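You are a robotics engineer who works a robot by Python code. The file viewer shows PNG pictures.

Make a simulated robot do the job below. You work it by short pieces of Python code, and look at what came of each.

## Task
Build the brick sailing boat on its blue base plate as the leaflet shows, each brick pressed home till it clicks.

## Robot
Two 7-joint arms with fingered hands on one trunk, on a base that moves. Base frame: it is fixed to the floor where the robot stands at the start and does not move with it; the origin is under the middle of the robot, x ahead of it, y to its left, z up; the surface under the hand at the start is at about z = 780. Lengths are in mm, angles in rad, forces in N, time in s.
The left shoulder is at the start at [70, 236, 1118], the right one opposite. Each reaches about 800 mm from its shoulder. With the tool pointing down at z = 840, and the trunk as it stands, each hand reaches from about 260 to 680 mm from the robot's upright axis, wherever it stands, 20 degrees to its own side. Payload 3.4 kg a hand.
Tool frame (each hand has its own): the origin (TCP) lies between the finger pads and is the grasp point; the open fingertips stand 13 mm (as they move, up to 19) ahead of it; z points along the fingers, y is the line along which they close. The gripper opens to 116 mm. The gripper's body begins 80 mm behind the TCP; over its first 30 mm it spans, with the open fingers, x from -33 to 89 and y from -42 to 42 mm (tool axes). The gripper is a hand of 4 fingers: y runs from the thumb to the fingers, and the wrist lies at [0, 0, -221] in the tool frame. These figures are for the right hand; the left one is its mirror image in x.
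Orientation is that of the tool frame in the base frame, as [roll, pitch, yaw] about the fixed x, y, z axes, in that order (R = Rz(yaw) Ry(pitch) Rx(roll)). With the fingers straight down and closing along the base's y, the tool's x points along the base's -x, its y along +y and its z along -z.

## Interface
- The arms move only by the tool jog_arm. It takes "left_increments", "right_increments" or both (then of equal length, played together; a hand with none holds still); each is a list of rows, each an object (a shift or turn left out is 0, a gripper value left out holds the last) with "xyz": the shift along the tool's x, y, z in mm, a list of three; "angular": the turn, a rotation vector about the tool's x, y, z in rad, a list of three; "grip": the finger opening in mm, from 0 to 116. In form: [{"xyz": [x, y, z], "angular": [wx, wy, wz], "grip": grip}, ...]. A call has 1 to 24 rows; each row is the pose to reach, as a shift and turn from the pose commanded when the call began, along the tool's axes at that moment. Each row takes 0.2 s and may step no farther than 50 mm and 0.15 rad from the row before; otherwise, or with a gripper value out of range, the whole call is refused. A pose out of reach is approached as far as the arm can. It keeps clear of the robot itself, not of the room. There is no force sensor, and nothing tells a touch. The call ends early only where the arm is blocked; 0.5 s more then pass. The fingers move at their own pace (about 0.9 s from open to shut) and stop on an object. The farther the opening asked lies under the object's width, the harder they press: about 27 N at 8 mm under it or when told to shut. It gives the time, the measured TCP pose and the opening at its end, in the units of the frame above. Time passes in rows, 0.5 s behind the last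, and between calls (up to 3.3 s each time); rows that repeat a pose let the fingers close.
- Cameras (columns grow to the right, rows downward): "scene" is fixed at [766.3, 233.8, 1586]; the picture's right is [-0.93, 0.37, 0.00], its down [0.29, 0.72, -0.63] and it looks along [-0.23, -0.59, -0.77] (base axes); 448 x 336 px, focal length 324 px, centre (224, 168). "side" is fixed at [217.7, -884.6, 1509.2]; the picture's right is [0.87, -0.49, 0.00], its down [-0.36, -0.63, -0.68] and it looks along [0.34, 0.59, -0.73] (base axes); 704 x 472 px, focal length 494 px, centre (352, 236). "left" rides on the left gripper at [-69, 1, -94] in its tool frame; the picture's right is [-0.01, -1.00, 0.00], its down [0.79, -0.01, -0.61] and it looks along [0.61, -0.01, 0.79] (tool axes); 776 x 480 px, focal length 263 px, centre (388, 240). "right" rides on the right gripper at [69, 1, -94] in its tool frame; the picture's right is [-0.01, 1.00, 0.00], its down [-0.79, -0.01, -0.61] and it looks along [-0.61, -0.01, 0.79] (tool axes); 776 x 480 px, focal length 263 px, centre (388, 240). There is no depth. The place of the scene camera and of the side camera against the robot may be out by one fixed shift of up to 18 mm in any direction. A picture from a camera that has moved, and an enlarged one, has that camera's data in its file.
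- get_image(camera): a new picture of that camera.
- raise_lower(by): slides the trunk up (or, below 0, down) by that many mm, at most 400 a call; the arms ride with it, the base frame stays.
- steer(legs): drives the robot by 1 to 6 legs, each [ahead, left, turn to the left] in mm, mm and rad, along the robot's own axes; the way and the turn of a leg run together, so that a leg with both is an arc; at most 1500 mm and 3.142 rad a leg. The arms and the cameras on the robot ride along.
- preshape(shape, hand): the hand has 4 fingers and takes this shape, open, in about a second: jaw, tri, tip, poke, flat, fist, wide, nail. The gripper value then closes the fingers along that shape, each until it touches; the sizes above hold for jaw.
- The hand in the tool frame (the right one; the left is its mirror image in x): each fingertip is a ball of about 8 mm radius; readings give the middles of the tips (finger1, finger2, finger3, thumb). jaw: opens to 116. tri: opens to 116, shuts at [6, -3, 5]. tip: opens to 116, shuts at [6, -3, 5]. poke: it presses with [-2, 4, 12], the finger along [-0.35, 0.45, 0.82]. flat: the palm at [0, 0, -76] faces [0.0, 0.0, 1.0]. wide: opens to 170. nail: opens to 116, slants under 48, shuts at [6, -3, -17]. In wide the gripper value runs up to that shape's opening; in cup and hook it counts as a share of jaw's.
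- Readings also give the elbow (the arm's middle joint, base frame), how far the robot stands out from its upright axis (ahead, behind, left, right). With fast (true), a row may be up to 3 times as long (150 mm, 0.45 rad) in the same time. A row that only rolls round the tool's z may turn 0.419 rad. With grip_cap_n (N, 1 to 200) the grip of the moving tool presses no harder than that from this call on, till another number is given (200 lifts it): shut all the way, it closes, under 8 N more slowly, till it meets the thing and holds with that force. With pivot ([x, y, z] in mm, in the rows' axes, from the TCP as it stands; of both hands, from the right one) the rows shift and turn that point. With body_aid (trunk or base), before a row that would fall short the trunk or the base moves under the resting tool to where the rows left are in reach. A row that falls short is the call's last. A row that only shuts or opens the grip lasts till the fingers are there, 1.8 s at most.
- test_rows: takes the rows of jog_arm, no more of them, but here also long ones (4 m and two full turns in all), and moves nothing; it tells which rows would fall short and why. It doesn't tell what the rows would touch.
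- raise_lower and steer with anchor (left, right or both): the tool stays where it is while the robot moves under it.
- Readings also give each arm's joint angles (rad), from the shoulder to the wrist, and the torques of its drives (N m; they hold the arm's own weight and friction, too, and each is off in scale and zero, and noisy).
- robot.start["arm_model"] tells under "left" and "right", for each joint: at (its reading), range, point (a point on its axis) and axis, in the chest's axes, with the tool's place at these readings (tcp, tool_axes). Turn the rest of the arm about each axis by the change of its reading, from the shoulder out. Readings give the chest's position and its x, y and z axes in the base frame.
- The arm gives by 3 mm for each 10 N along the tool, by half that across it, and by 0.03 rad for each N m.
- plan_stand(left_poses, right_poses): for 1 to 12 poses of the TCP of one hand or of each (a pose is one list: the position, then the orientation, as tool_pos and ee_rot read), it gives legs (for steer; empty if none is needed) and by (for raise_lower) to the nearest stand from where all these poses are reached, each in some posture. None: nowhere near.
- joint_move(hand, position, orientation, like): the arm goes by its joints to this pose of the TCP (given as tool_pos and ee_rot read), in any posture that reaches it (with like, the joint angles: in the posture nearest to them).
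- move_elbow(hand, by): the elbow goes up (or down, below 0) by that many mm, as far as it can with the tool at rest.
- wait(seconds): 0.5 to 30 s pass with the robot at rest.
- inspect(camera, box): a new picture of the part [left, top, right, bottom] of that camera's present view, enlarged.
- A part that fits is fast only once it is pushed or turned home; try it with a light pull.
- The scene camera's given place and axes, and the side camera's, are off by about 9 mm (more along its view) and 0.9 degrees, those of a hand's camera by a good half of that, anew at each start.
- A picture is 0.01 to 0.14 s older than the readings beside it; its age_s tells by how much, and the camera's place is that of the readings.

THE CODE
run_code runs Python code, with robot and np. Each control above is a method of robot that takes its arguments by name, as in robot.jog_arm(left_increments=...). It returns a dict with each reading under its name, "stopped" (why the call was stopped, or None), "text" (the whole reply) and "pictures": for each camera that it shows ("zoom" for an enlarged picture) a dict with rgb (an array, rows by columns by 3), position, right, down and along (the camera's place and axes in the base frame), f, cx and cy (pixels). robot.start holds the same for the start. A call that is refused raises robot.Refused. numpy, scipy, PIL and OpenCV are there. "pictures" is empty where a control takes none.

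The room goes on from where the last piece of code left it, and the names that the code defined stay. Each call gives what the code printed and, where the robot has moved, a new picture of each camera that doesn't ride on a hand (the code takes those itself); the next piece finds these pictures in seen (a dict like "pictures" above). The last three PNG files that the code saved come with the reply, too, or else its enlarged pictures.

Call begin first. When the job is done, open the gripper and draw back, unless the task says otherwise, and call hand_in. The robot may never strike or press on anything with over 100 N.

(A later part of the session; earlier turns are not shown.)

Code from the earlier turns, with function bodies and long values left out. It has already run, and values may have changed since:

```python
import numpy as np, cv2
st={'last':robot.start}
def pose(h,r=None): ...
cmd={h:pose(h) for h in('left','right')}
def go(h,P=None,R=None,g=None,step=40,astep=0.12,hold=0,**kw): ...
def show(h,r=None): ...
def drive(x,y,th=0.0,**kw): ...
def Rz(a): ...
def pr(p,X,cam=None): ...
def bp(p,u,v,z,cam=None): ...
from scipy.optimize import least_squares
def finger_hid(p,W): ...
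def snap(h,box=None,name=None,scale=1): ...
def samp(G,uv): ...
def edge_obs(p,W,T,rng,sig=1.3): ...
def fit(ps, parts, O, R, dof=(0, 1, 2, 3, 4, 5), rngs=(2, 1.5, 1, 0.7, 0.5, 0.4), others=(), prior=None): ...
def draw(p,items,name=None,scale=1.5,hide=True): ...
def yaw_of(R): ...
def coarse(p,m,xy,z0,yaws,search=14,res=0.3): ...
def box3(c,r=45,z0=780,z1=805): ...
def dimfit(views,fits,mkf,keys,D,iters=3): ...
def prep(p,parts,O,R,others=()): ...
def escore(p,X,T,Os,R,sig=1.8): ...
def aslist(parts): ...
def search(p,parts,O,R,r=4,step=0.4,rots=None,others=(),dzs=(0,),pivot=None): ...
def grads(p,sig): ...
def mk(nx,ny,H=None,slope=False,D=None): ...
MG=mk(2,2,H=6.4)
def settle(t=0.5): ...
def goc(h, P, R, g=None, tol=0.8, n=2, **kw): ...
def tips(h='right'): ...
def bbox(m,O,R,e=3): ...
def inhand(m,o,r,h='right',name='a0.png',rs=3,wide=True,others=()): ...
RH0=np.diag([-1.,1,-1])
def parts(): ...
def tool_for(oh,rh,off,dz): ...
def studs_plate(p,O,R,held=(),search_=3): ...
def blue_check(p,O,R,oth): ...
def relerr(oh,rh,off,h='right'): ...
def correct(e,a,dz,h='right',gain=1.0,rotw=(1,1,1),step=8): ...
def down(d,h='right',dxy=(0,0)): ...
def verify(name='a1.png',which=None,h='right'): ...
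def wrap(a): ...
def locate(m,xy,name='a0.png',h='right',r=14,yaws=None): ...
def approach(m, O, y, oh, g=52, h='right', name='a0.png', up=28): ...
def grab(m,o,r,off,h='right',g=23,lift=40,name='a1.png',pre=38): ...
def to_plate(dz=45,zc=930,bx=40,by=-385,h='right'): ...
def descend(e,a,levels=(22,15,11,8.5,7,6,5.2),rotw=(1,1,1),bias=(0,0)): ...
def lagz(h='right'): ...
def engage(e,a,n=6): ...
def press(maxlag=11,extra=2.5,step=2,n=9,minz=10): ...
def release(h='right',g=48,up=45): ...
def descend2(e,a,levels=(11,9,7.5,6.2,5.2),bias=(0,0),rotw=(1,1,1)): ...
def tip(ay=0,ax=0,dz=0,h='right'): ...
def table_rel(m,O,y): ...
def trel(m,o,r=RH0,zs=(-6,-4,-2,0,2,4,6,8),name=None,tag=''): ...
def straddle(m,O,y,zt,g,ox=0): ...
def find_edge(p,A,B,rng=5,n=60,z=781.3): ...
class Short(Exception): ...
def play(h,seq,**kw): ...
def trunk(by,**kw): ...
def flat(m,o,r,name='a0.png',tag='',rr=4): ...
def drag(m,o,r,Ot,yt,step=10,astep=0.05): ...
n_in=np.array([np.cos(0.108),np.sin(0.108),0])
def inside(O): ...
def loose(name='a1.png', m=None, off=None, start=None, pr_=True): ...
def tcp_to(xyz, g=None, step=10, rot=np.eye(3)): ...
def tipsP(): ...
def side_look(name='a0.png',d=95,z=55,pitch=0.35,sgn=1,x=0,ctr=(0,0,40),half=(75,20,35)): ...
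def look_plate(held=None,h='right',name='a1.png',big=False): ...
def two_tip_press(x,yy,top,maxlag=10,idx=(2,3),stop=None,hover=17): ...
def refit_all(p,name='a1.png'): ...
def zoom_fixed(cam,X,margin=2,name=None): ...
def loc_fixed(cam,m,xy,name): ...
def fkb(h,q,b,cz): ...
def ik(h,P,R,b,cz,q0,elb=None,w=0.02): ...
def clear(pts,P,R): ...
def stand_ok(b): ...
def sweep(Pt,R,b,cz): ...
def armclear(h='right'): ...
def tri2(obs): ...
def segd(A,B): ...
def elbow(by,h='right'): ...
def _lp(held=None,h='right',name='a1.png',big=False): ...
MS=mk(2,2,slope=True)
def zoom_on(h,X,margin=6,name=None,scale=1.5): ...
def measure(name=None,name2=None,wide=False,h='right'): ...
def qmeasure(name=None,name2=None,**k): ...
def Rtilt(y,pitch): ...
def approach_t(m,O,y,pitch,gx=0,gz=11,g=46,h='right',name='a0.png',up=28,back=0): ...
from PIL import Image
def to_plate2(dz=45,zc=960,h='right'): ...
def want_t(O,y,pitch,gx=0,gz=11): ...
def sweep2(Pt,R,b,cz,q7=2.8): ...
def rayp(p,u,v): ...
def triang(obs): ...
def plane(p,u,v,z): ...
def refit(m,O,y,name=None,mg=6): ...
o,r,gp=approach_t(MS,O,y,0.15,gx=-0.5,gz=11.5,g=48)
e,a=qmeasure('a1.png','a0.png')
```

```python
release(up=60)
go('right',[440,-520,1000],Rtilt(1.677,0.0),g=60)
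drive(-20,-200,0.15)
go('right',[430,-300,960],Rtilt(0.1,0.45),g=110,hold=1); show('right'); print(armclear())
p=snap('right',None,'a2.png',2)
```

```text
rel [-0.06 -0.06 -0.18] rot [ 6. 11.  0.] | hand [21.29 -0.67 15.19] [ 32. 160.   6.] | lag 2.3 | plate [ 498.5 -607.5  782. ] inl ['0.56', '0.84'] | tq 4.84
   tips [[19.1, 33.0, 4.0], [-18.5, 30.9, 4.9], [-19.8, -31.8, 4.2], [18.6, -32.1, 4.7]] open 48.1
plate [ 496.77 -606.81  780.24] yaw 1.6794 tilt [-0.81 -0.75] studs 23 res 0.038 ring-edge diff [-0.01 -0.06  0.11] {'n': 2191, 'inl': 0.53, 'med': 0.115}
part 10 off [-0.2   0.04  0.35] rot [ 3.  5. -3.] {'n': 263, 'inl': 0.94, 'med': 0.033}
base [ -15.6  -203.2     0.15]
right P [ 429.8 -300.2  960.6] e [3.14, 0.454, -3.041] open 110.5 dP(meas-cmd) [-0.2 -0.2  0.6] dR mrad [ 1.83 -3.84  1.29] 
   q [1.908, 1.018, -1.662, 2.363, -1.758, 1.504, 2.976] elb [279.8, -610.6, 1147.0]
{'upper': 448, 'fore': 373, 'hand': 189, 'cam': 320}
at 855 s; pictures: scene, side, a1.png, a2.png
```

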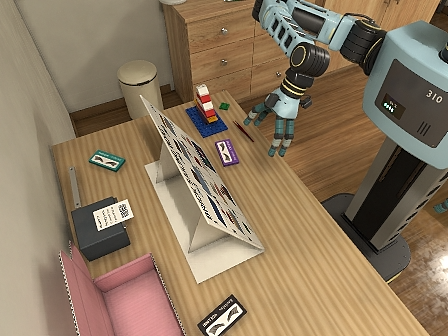

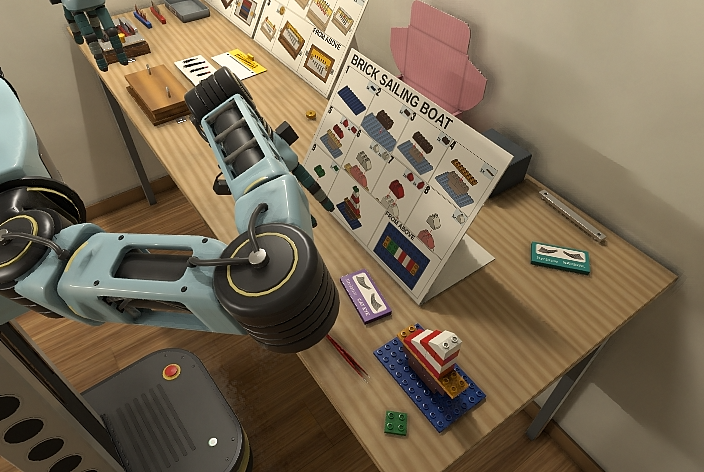

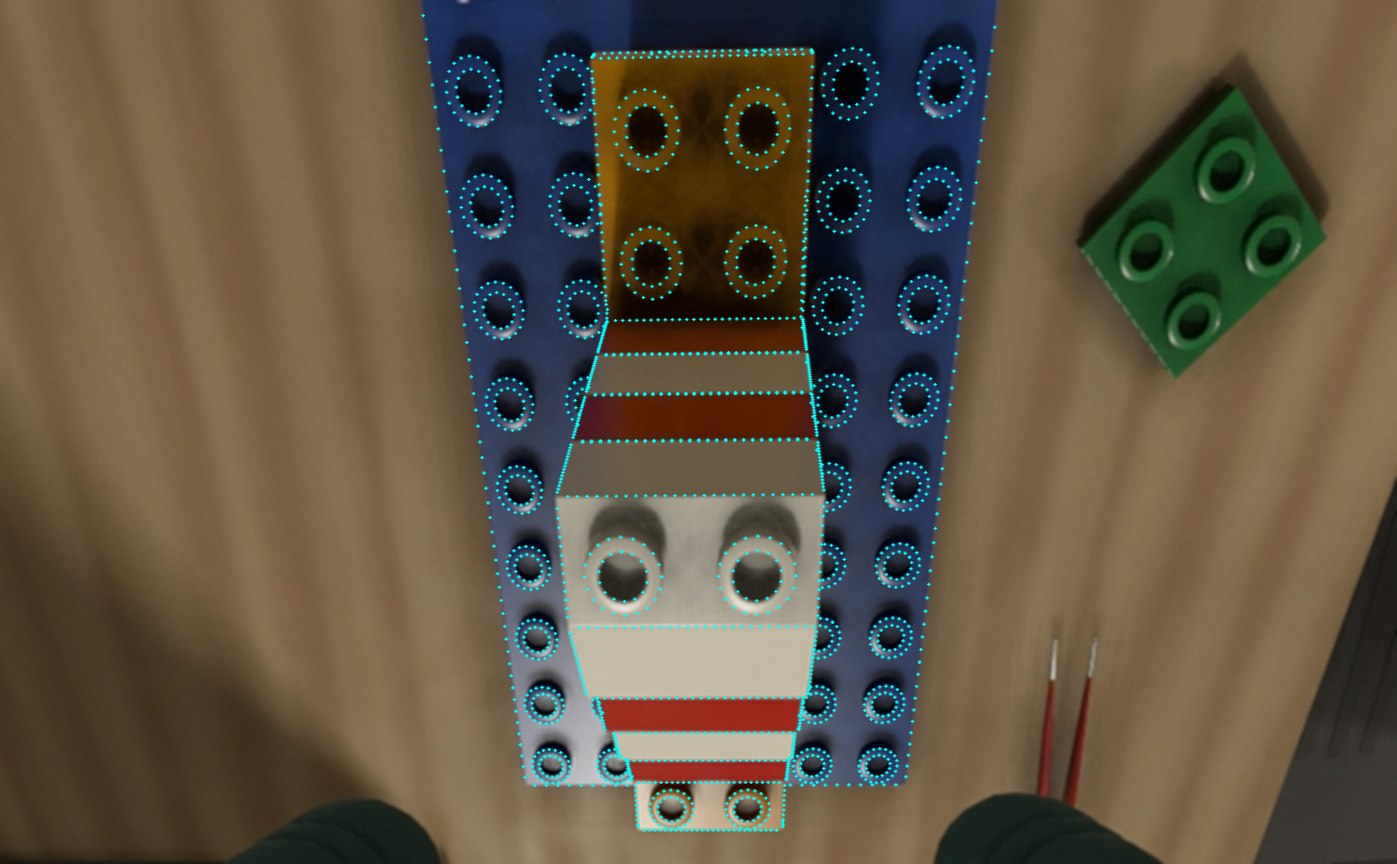

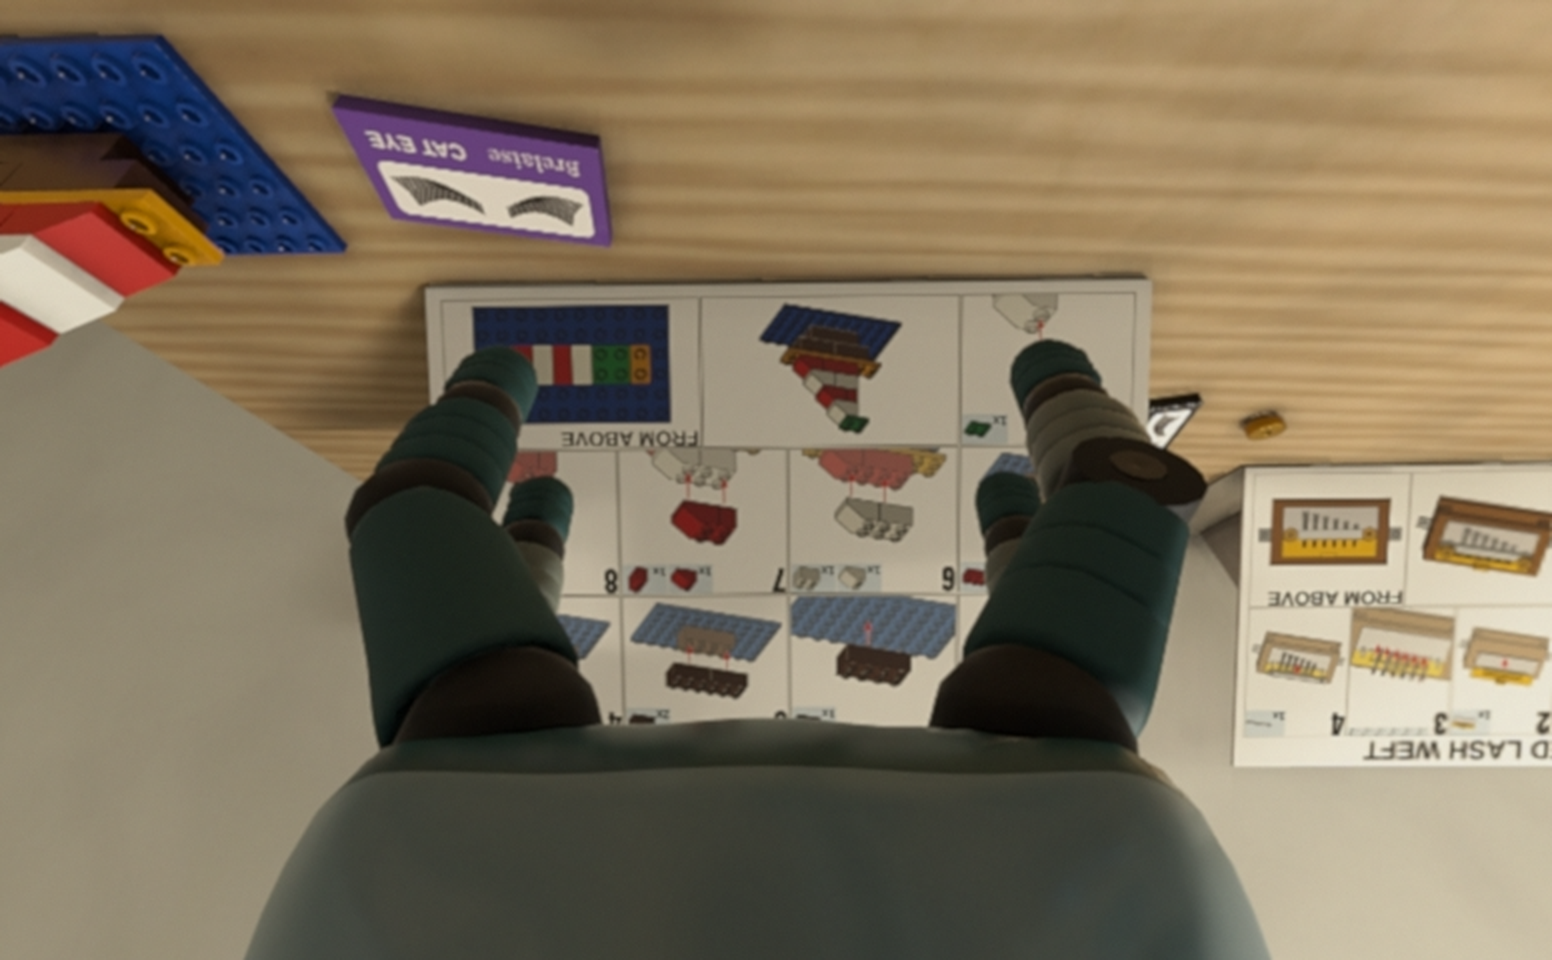

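```python
r=robot.inspect(camera='right',box=[220,130,500,240]); Image.fromarray(r['pictures']['zoom']['rgb']).rotate(180).resize((1552,960),Image.LANCZOS).save('a0.png')
go('right',[400,-420,1000],Rtilt(1.677,0.0),g=50)
drive(0,-400,0.1); show('right')
go('right',[395,-660,990],Rtilt(2.4,0.0),hold=1); show('right')
p=snap('right',None,'a2.png',1)
O,y=locate(MG,(408,-657),name='a1.png')
print(n_in)
```

```text
base [  -3.7 -391.7    0.1]
right P [ 396.4 -634.5 1000.6] e [3.141, -0.004, -1.52] open 50.3 dP(meas-cmd) [0. 0. 0.] dR mrad [0. 0. 0.] 
   q [1.976, 1.276, -1.578, 2.119, -1.269, 1.831, 0.932] elb [210.6, -861.4, 1135.9]
right P [ 395.6 -660.   989.5] e [-3.139, 0.002, -0.742] open 50.3 dP(meas-cmd) [ 0.6  0.  -0.5] dR mrad [ 3.26 -0.28 -0.41] 
   q [1.899, 1.365, -1.524, 2.129, -1.309, 1.841, 0.075] elb [191.3, -873.5, 1123.9]
found [ 410.7  -647.86  779.88] yaw -0.652 ring 0.69 [0.759] {'n': 307, 'inl': 0.76, 'med': 0.056}
[0.99 0.11 0.  ]
at 863 s; pictures: scene, side, a0.png, a2.png, a1.png
```

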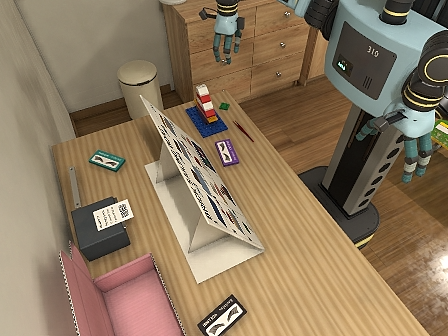

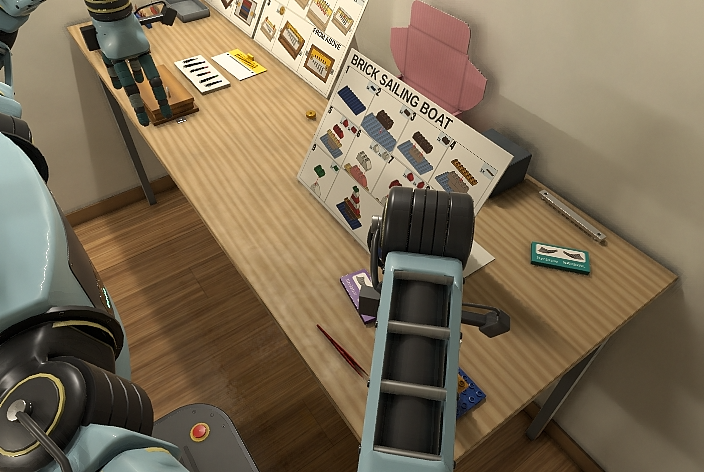

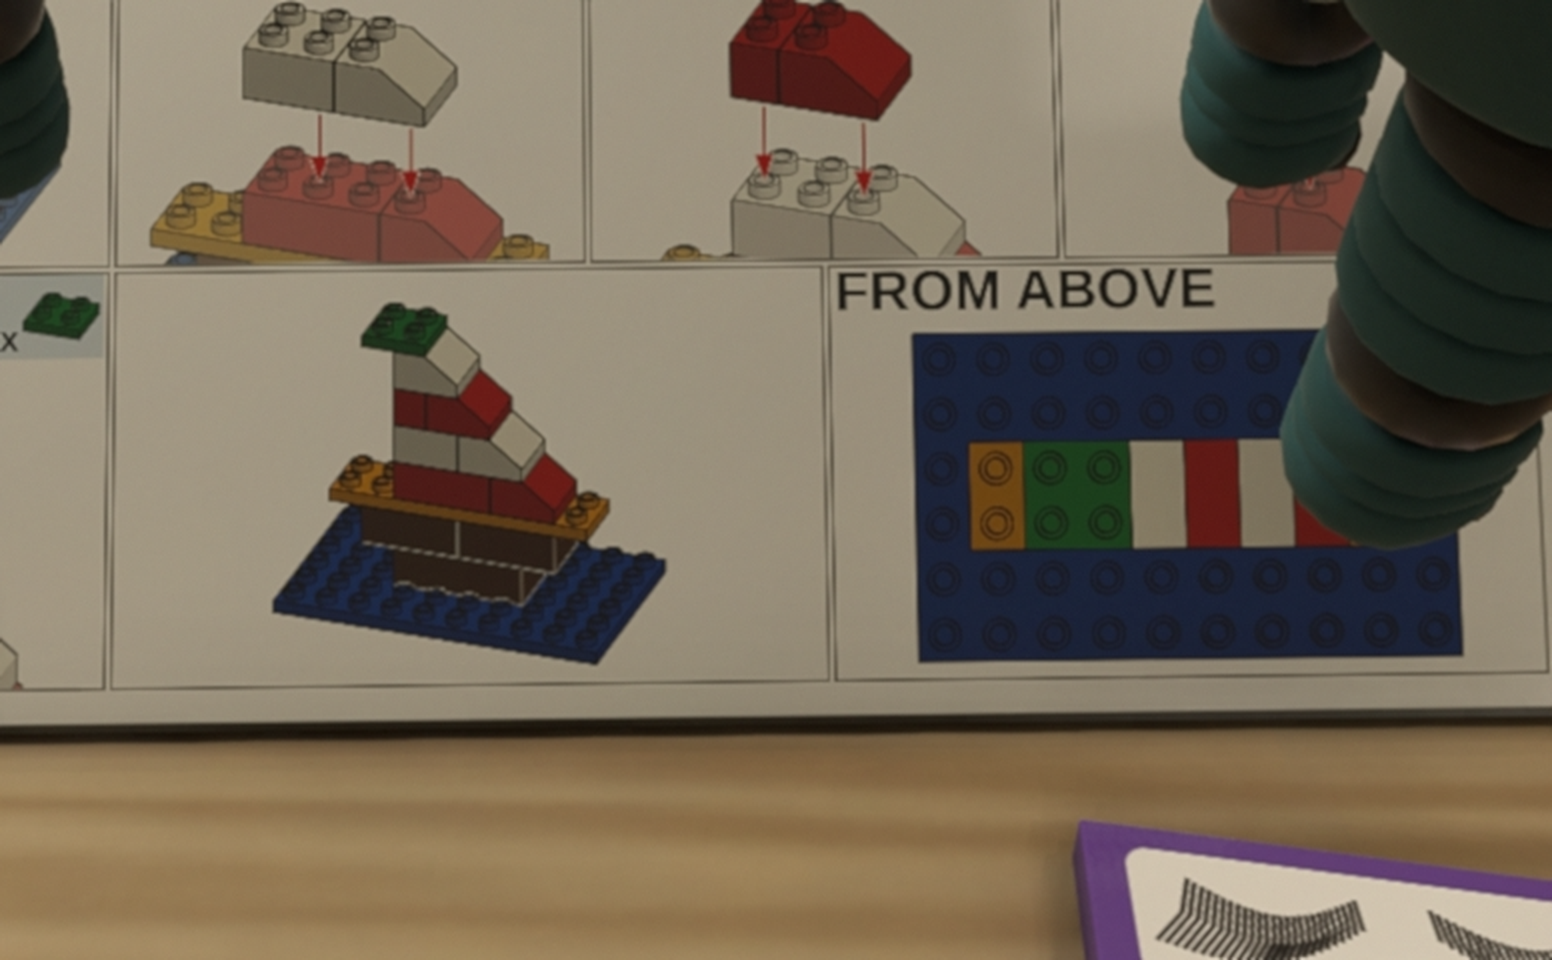

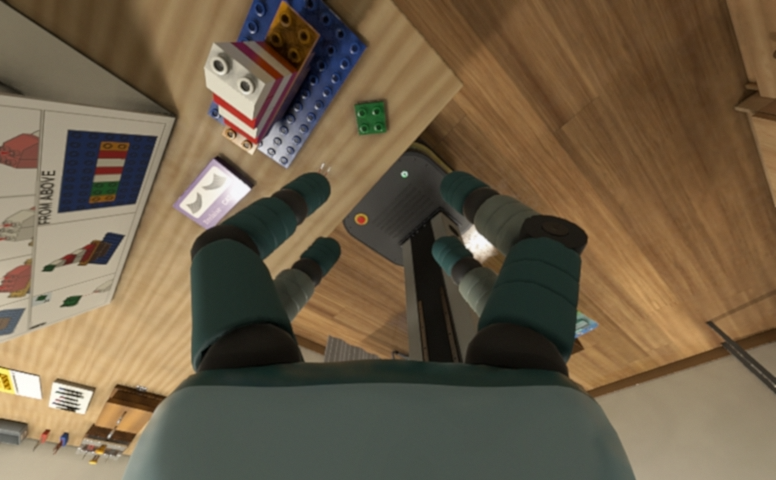

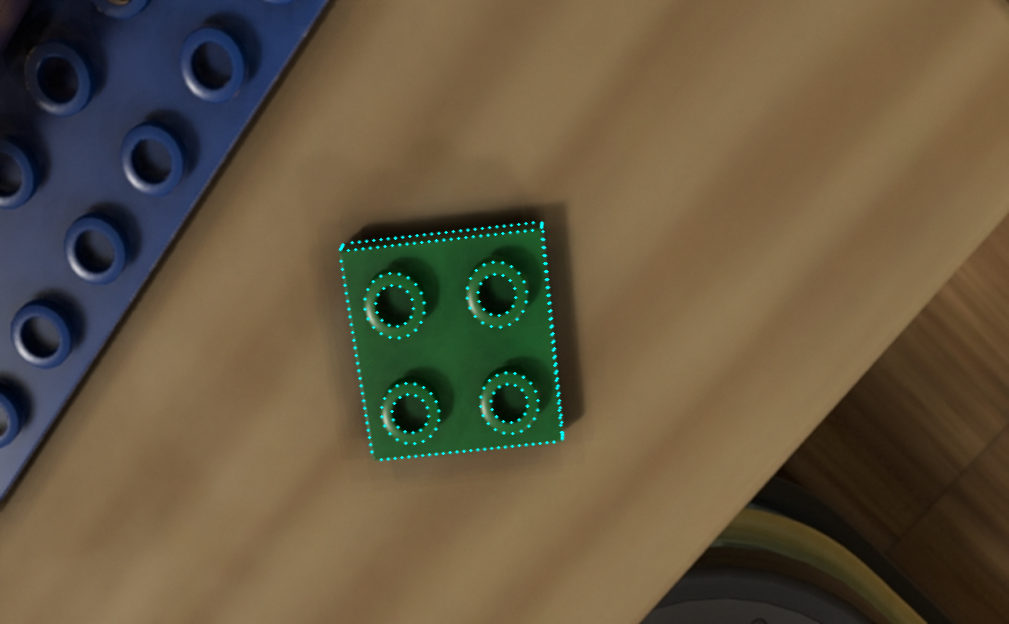

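```python
Og,yg=O.copy(),y+np.pi/2
go('right',[385,-690,990],Rtilt(1.705,0.0),g=28); go('right',[388,-665,870],hold=1); show('right')
p=snap('right',None,'a2.png',1)
def line_fit(p,A,B,rng=5,n=60,z=781.0):
    A=np.array([A[0],A[1],z]);B=np.array([B[0],B[1],z]); t=(B-A)/np.linalg.norm(B-A); T=np.tile(t,(n,1)); W=A+np.linspace(0,1,n)[:,None]*(B-A)
    q,nn,w,sc=edge_obs(p,W,T,rng,sig=1.3); X=np.array([bp(p,u,v,z) for u,v in q]); ok=(w>0.3)&~finger_hid(p,W)
    nrm=np.array([-t[1],t[0],0]); s_=(X[ok]-A)@t; d_=(X[ok]-A)@nrm
    s=least_squares(lambda x:d_-x[0]-x[1]*s_,[np.median(d_),0],loss='cauchy',f_scale=0.3,x_scale=[1,.01])
    P0=A+nrm*s.x[0]; tt=t+nrm*s.x[1]; tt/=np.linalg.norm(tt)
    print('line',P0,'dir %.3f'%np.arctan2(tt[1],tt[0]),'n',ok.sum(),'med',np.median(abs(s.fun)).round(2)); return P0,tt
pz=zoom_on('right',np.array([[340,-750,781],[440,-750,781],[340,-620,781],[440,-620,781.]]),margin=0,name='a0.png',scale=1.6)
O,y=locate(MG,Og[:2],name='a1.png',r=6)
```

```text
right P [ 389.1 -662.8  871.1] e [-3.142, 0.0, -1.439] open 27.2 dP(meas-cmd) [1.1 2.2 1.1] dR mrad [-0.05  0.4  -2.41] 
   q [1.63, 1.461, -1.637, 2.244, -1.573, 1.56, 0.752] elb [172.0, -879.5, 1098.0]
found [ 411.25 -646.71  780.09] yaw -0.656 ring 0.46 [0.715] {'n': 211, 'inl': 0.78, 'med': 0.096}
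at 866 s; pictures: scene, side, a2.png, a0.png, a1.png
```

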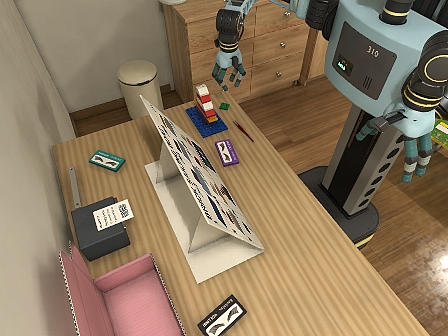

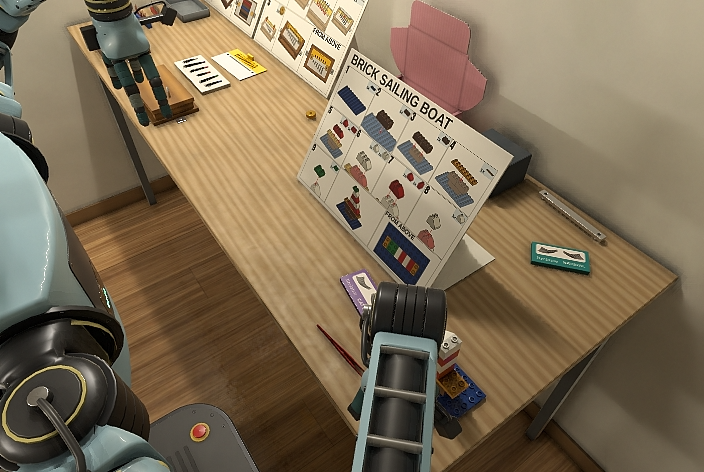

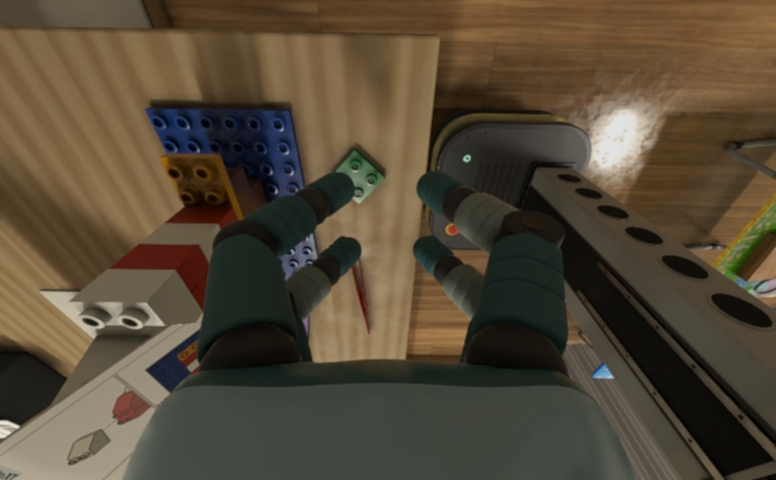

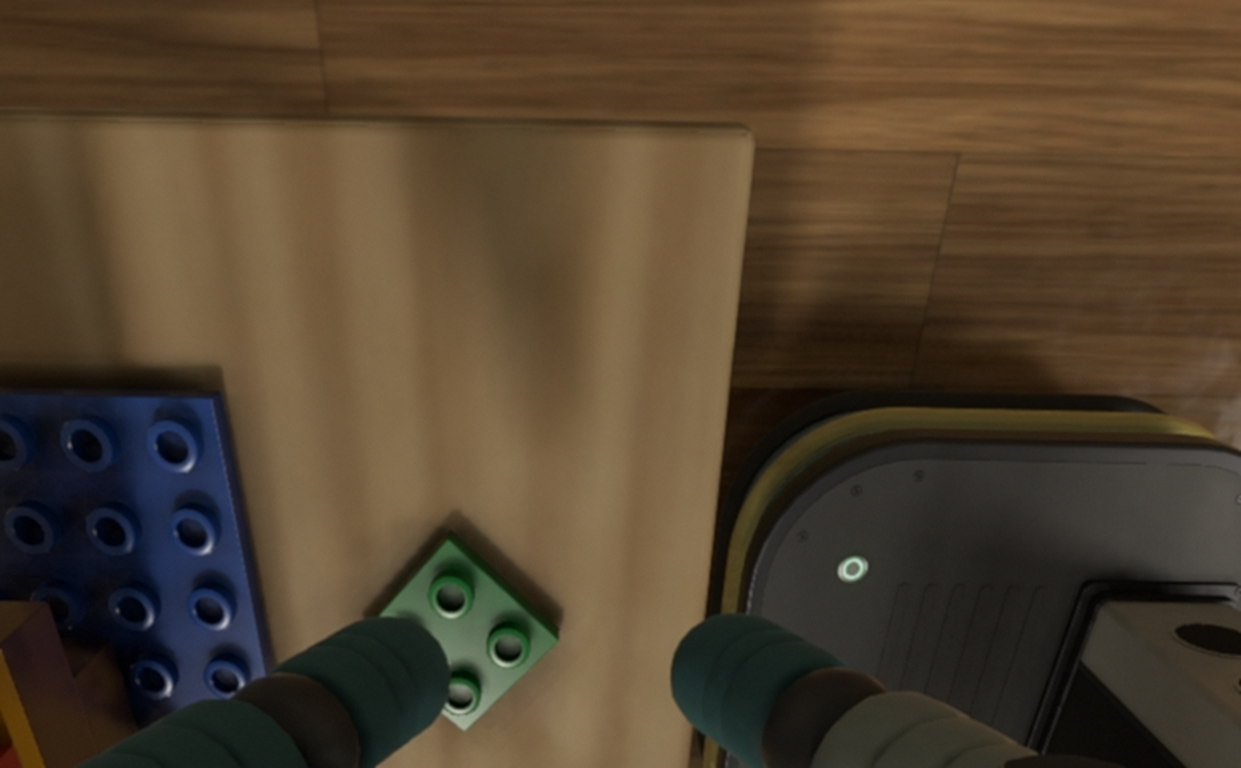

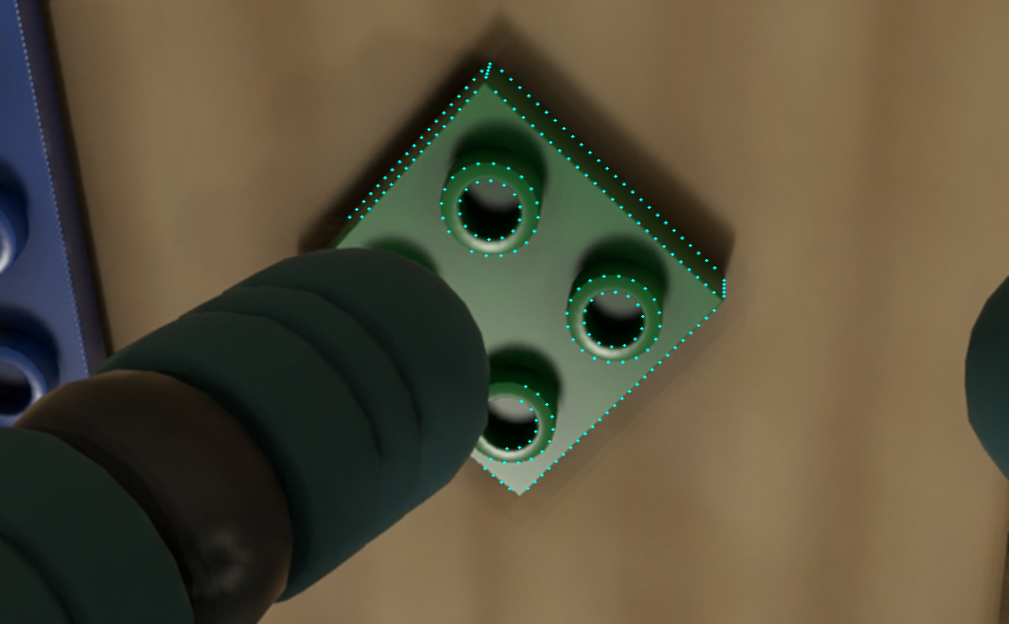

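```python
C0=bp(pz,753/1.6,123/1.6,781.0); print('corner',C0)
tx=np.array([np.cos(.108),np.sin(.108),0]); ty=np.array([-np.sin(.108),np.cos(.108),0])
A1,t1=line_fit(pz,C0+5*ty,C0+95*ty,rng=3); A2,t2=line_fit(pz,C0+5*tx,C0+110*tx,rng=3)
s=np.linalg.lstsq(np.c_[t1[:2],-t2[:2]],(A2-A1)[:2],rcond=None)[0]; CN=A1+s[0]*t1; print('corner',CN)
Og=O.copy(); Og[2]=781; yg=y+np.pi/2
Rc=Rz(yg+np.pi/4)@RH0.T
go('right',[400,-655,835],Rc,g=30,step=15); goc('right',Og+[0,0,34],Rc,step=10); show('right')
rg=Rc.T@Rz(yg)
o=pose('right')[1].T@(Og-pose('right')[0]); o,r,O,y=flat(MG,o,rg,name='a0.png'); tips('right')
snap('right',None,'a2.png',1);
```

```text
corner [ 367.86 -741.75  781.  ]
line [ 366.58 -736.85  781.  ] dir 1.681 n 52 med 0.04
line [ 372.86 -741.48  781.  ] dir 0.120 n 60 med 0.16
corner [ 367.17 -742.17  781.  ]
right P [ 411.3 -646.6  815.7] e [-3.142, 0.0, -1.439] open 29.3 dP(meas-cmd) [-0.85  0.34  0.82] dR mrad [-0.05  0.4   2.24] 
   q [1.511, 1.328, -1.7, 2.135, -1.684, 1.421, 0.785] elb [208.0, -864.7, 1087.0]
 at [ 409.54 -648.28  781.36] yaw 0.916 in tool [ 1.43  1.95 34.34] [  -0.   -0. -787.] inl 0.78 lag 0.8 tips y 22.9
   tips [[18.9, 23.0, 5.2], [-18.8, 22.8, 4.4], [-19.0, -22.7, 4.7], [18.4, -23.2, 5.1]] open 29.3
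at 868 s; pictures: scene, side, a0.png, a2.png
```

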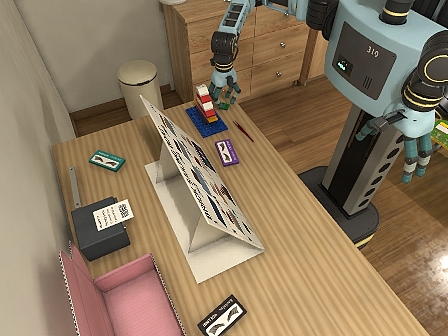

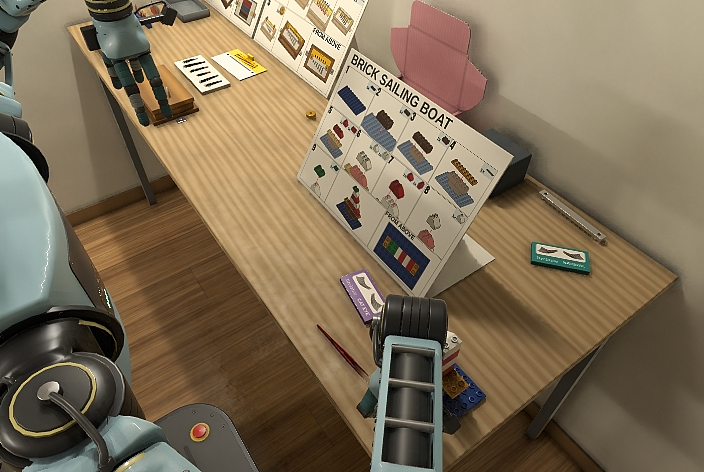

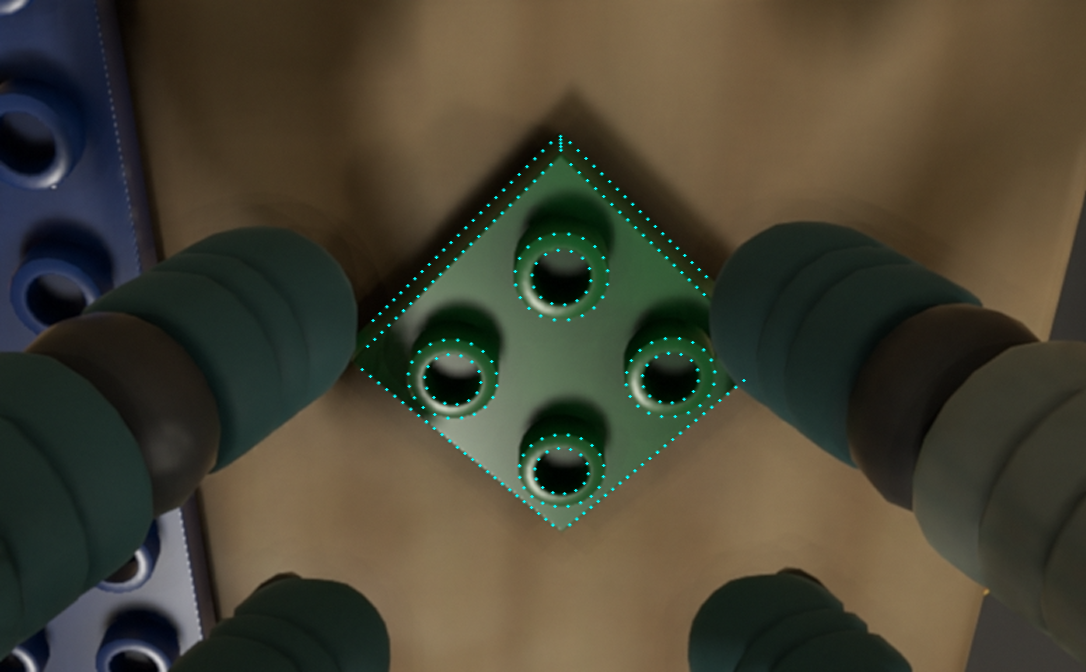

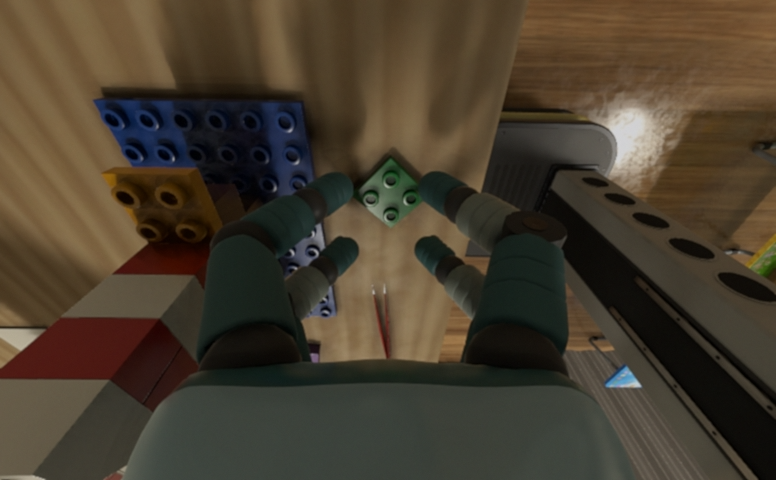

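```python
for zt,w in ((22,1),(16.5,0.7),(14.3,0.5)):
    go('right',cmd['right'][0]+cmd['right'][1]@((o-[0,0,zt])*[w,w,1]),step=4,hold=1); o,r,O,y=flat(MG,np.array([0,0,zt]),r,name=None)
go('right',g=21,hold=1); go('right',g=15.5,hold=2); o,r,O,y=flat(MG,o,r,name='a0.png'); tips('right')
```

```text
at [ 410.45 -647.84  781.15] yaw 0.915 in tool [ 0.22  0.17 21.45] [  -0.   -0. -788.] inl 0.76 lag 0.1 tips y 22.9
 at [ 411.15 -646.84  781.65] yaw 0.915 in tool [-0.11 -0.38 17.25] [  -0.   -0. -787.] inl 0.79 lag 1.3 tips y 22.9
 at [ 411.65 -647.69  780.96] yaw 0.916 in tool [-0.2  -0.08 13.94] [  -0.   -0. -787.] inl 0.8 lag 0.3 tips y 22.9
 at [ 412.28 -648.11  780.91] yaw 0.938 in tool [ 0.2  -0.66 13.99] [  -0.   -0. -765.] inl 0.74 lag 0.3 tips y 15.6
   tips [[19.0, 16.6, 5.5], [-18.9, 15.3, 3.4], [-19.1, -14.7, 4.5], [19.0, -15.7, 4.7]] open 14.8
at 873 s; pictures: scene, side, a0.png
```

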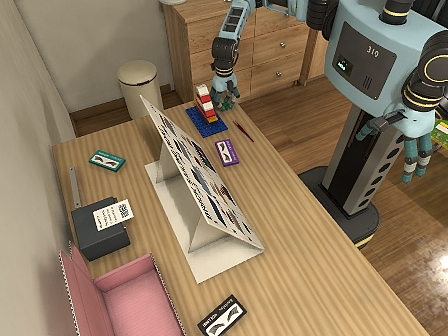

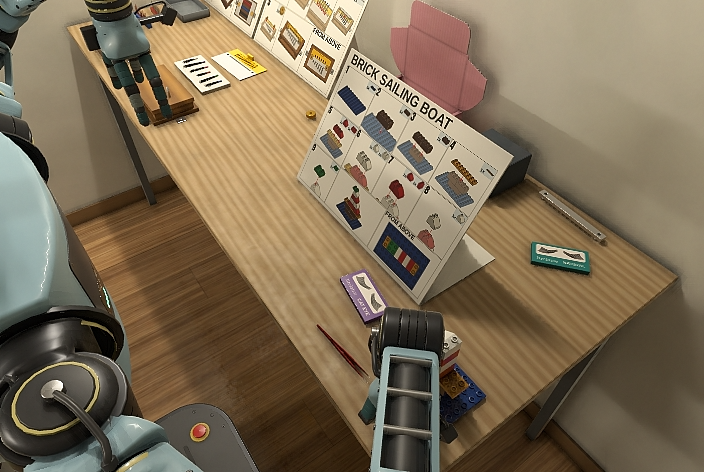

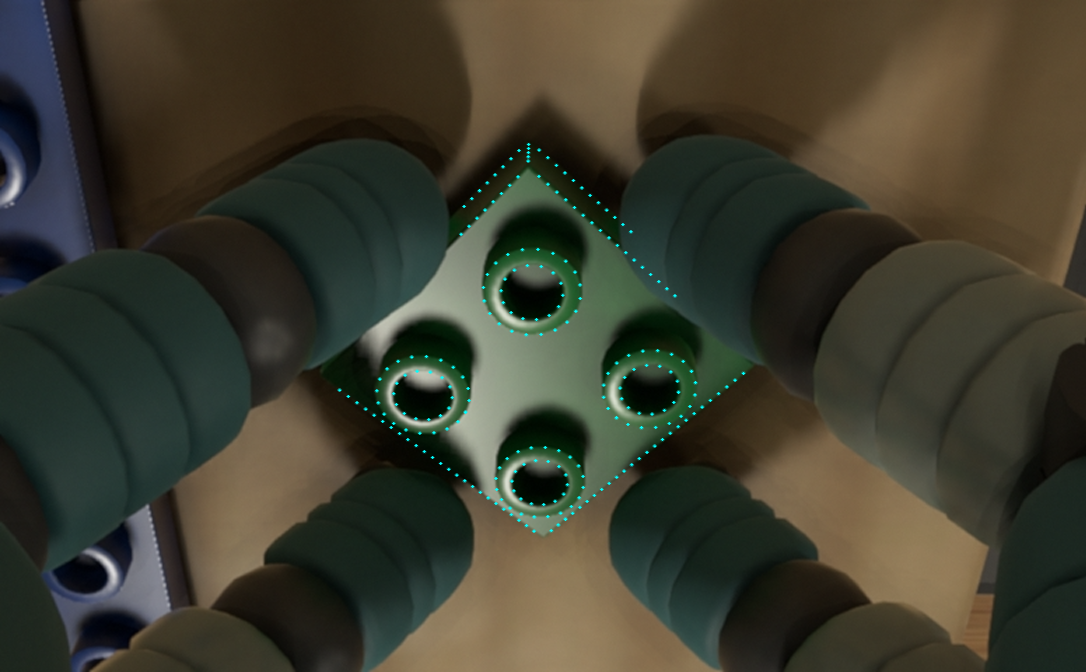

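```python
bis=np.array([np.cos(0.897),np.sin(0.897),0])
def slide(o,r,Ot,step=8):
    P,Rm=pose('right'); On=P+Rm@o; d=np.array([Ot[0]-On[0],Ot[1]-On[1],np.clip(o[2]-14.0,-1,1)*0.6])*[1,1,1]
    d[2]=-np.clip(o[2]-14.0,-1,1)*0.6
    go('right',cmd['right'][0]+d,step=step,hold=1)
    return flat(MG,o,r,tag='slide')
o,r,O,y=slide(o,r,[404,-670])
o,r,O,y=slide(o,r,CN+40*bis)
def corner_rel(O,name='a1.png'):
    global CN
    pz=zoom_on('right',np.array([CN+a*tx+b*ty for a in(-8,80) for b in(-8,60)]),margin=0)
    A1,t1=line_fit(pz,CN+2*ty,CN+70*ty,rng=2.5); A2,t2=line_fit(pz,CN+2*tx,CN+80*tx,rng=2.5)
    s=np.linalg.lstsq(np.c_[t1[:2],-t2[:2]],(A2-A1)[:2],rcond=None)[0]; C=A1+s[0]*t1
    im=Image.fromarray(pz['rgb']).resize((1552,960),Image.LANCZOS); from PIL import ImageDraw; d=ImageDraw.Draw(im); k=1552/pz['rgb'].shape[1]
    for u,v in pr(pz,np.array([C+t1*i for i in range(0,70,3)]+[C+t2*i for i in range(0,80,3)])): d.ellipse([u*k-1.5,v*k-1.5,u*k+1.5,v*k+1.5],fill=(0,255,255))
    im.save(name); print('corner',C,'plate centre inside: %.1f %.1f'%((O-C)@tx,(O-C)@ty)); return C
C=corner_rel(O)
```

```text
slide at [ 402.49 -668.25  780.96] yaw 0.882 in tool [-2.28 -0.57 14.14] [   1.    2. -821.] inl 0.75 lag 0.5 tips y 16.0
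slide at [ 390.91 -710.7   780.93] yaw 0.898 in tool [-1.95 -0.35 13.37] [   1.    2. -804.] inl 0.76 lag -0.3 tips y 16.0
line [ 366.8  -740.19  781.  ] dir 1.684 n 13 med 0.08
line [ 369.01 -740.55  781.  ] dir 0.101 n 59 med 0.23
corner [ 366.86 -740.76  781.  ] plate centre inside: 27.1 27.3
at 875 s; pictures: scene, side, a0.png, a1.png
```

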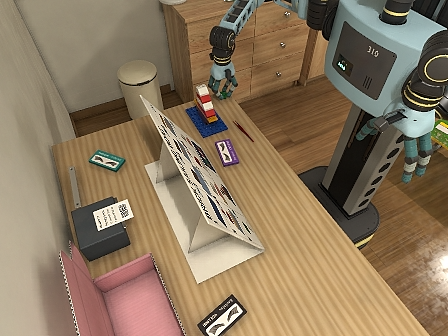

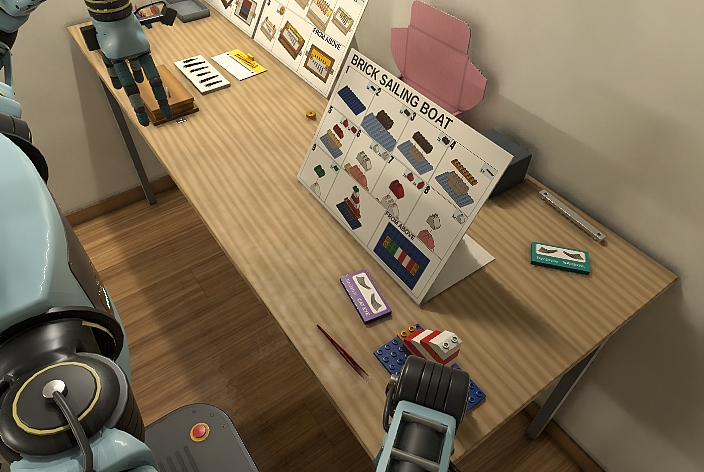

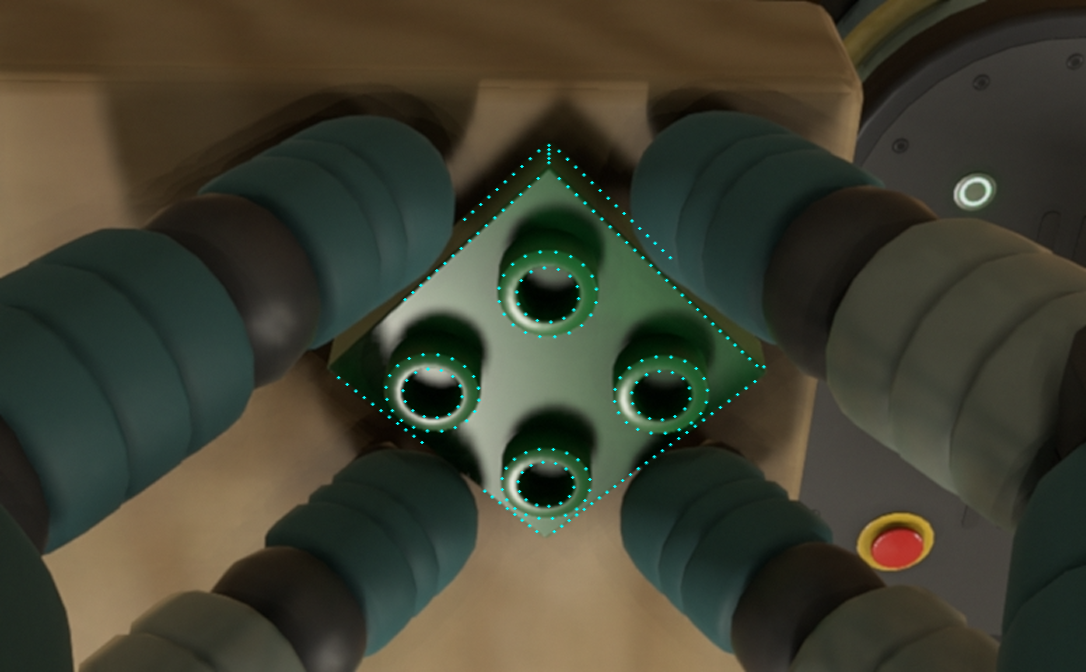

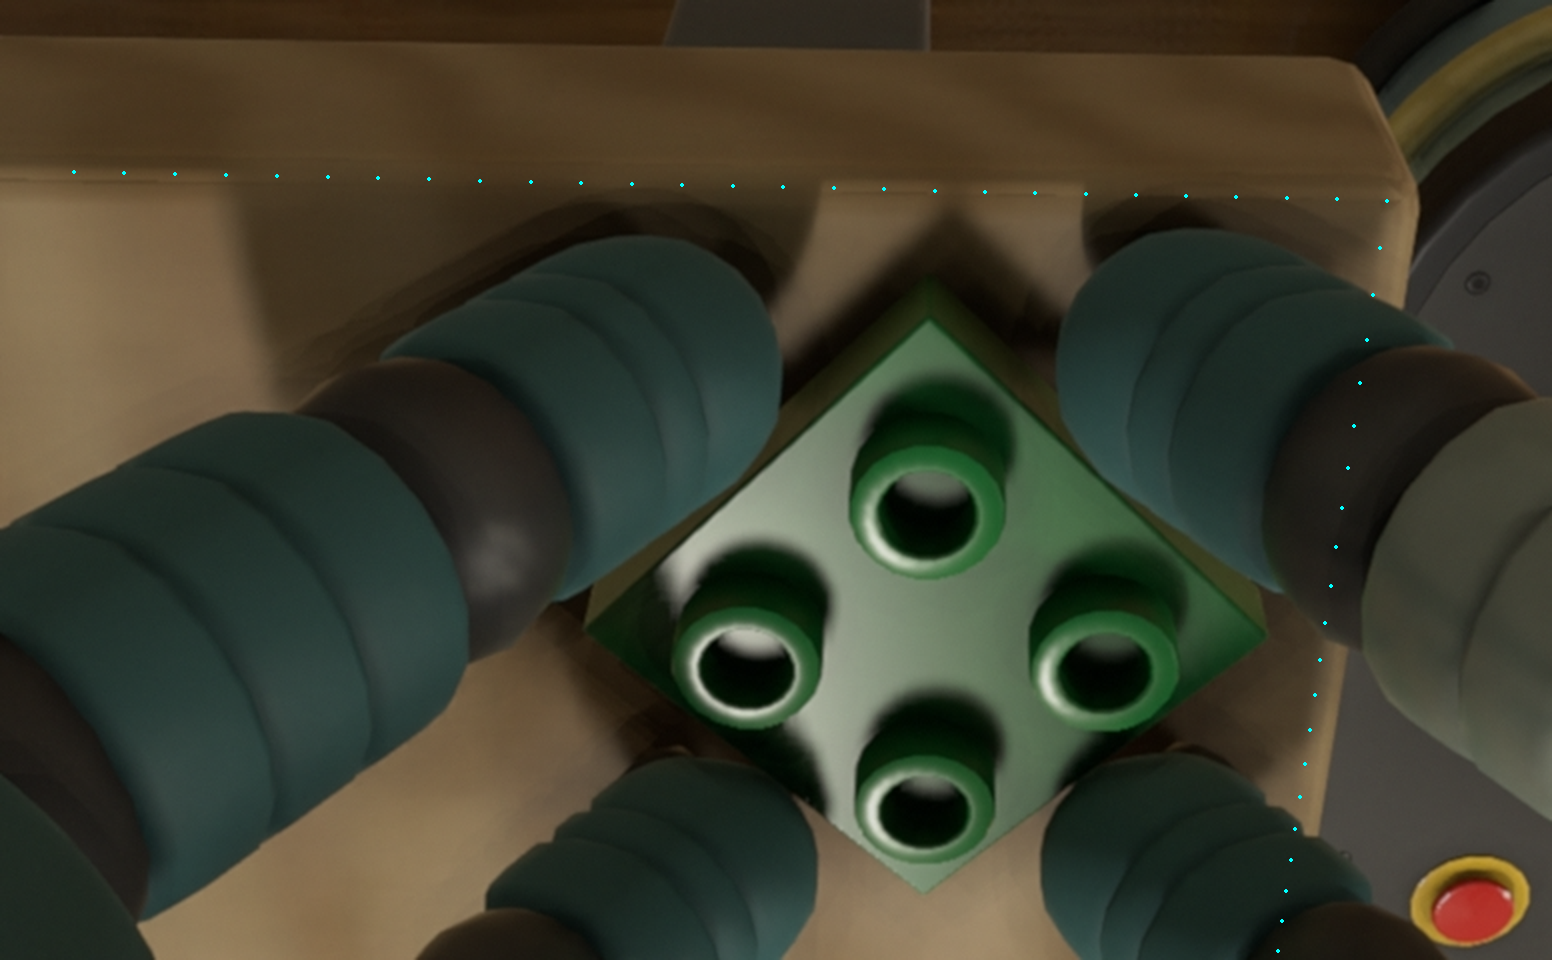

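```python
CN=C-1.7*tx-1.7*ty
o,r,O,y=slide(o,r,CN+24*bis,step=5); print((O-CN)@tx,(O-CN)@ty)
o,r,O,y=slide(o,r,CN+14.5*bis,step=3); print((O-CN)@tx,(O-CN)@ty)
C=corner_rel(O)
```

```text
slide at [ 382.29 -723.38  780.66] yaw 0.936 in tool [-1.67 -1.2  13.84] [   2.    1. -766.] inl 0.78 lag -0.4 tips y 16.0
18.912844757158584 17.31898061172542
slide at [ 376.39 -732.65  780.93] yaw 0.980 in tool [-1.38 -2.06 14.48] [   2.    1. -722.] inl 0.77 lag 0.4 tips y 16.0
12.03987895013235 8.735944602805311
line [ 365.24 -740.64  781.  ] dir 1.671 n 35 med 0.06
line [ 367.37 -742.66  781.  ] dir 0.104 n 27 med 0.03
corner [ 365.46 -742.86  781.  ] plate centre inside: 12.0 9.0
at 877 s; pictures: scene, side, a0.png, a1.png
```

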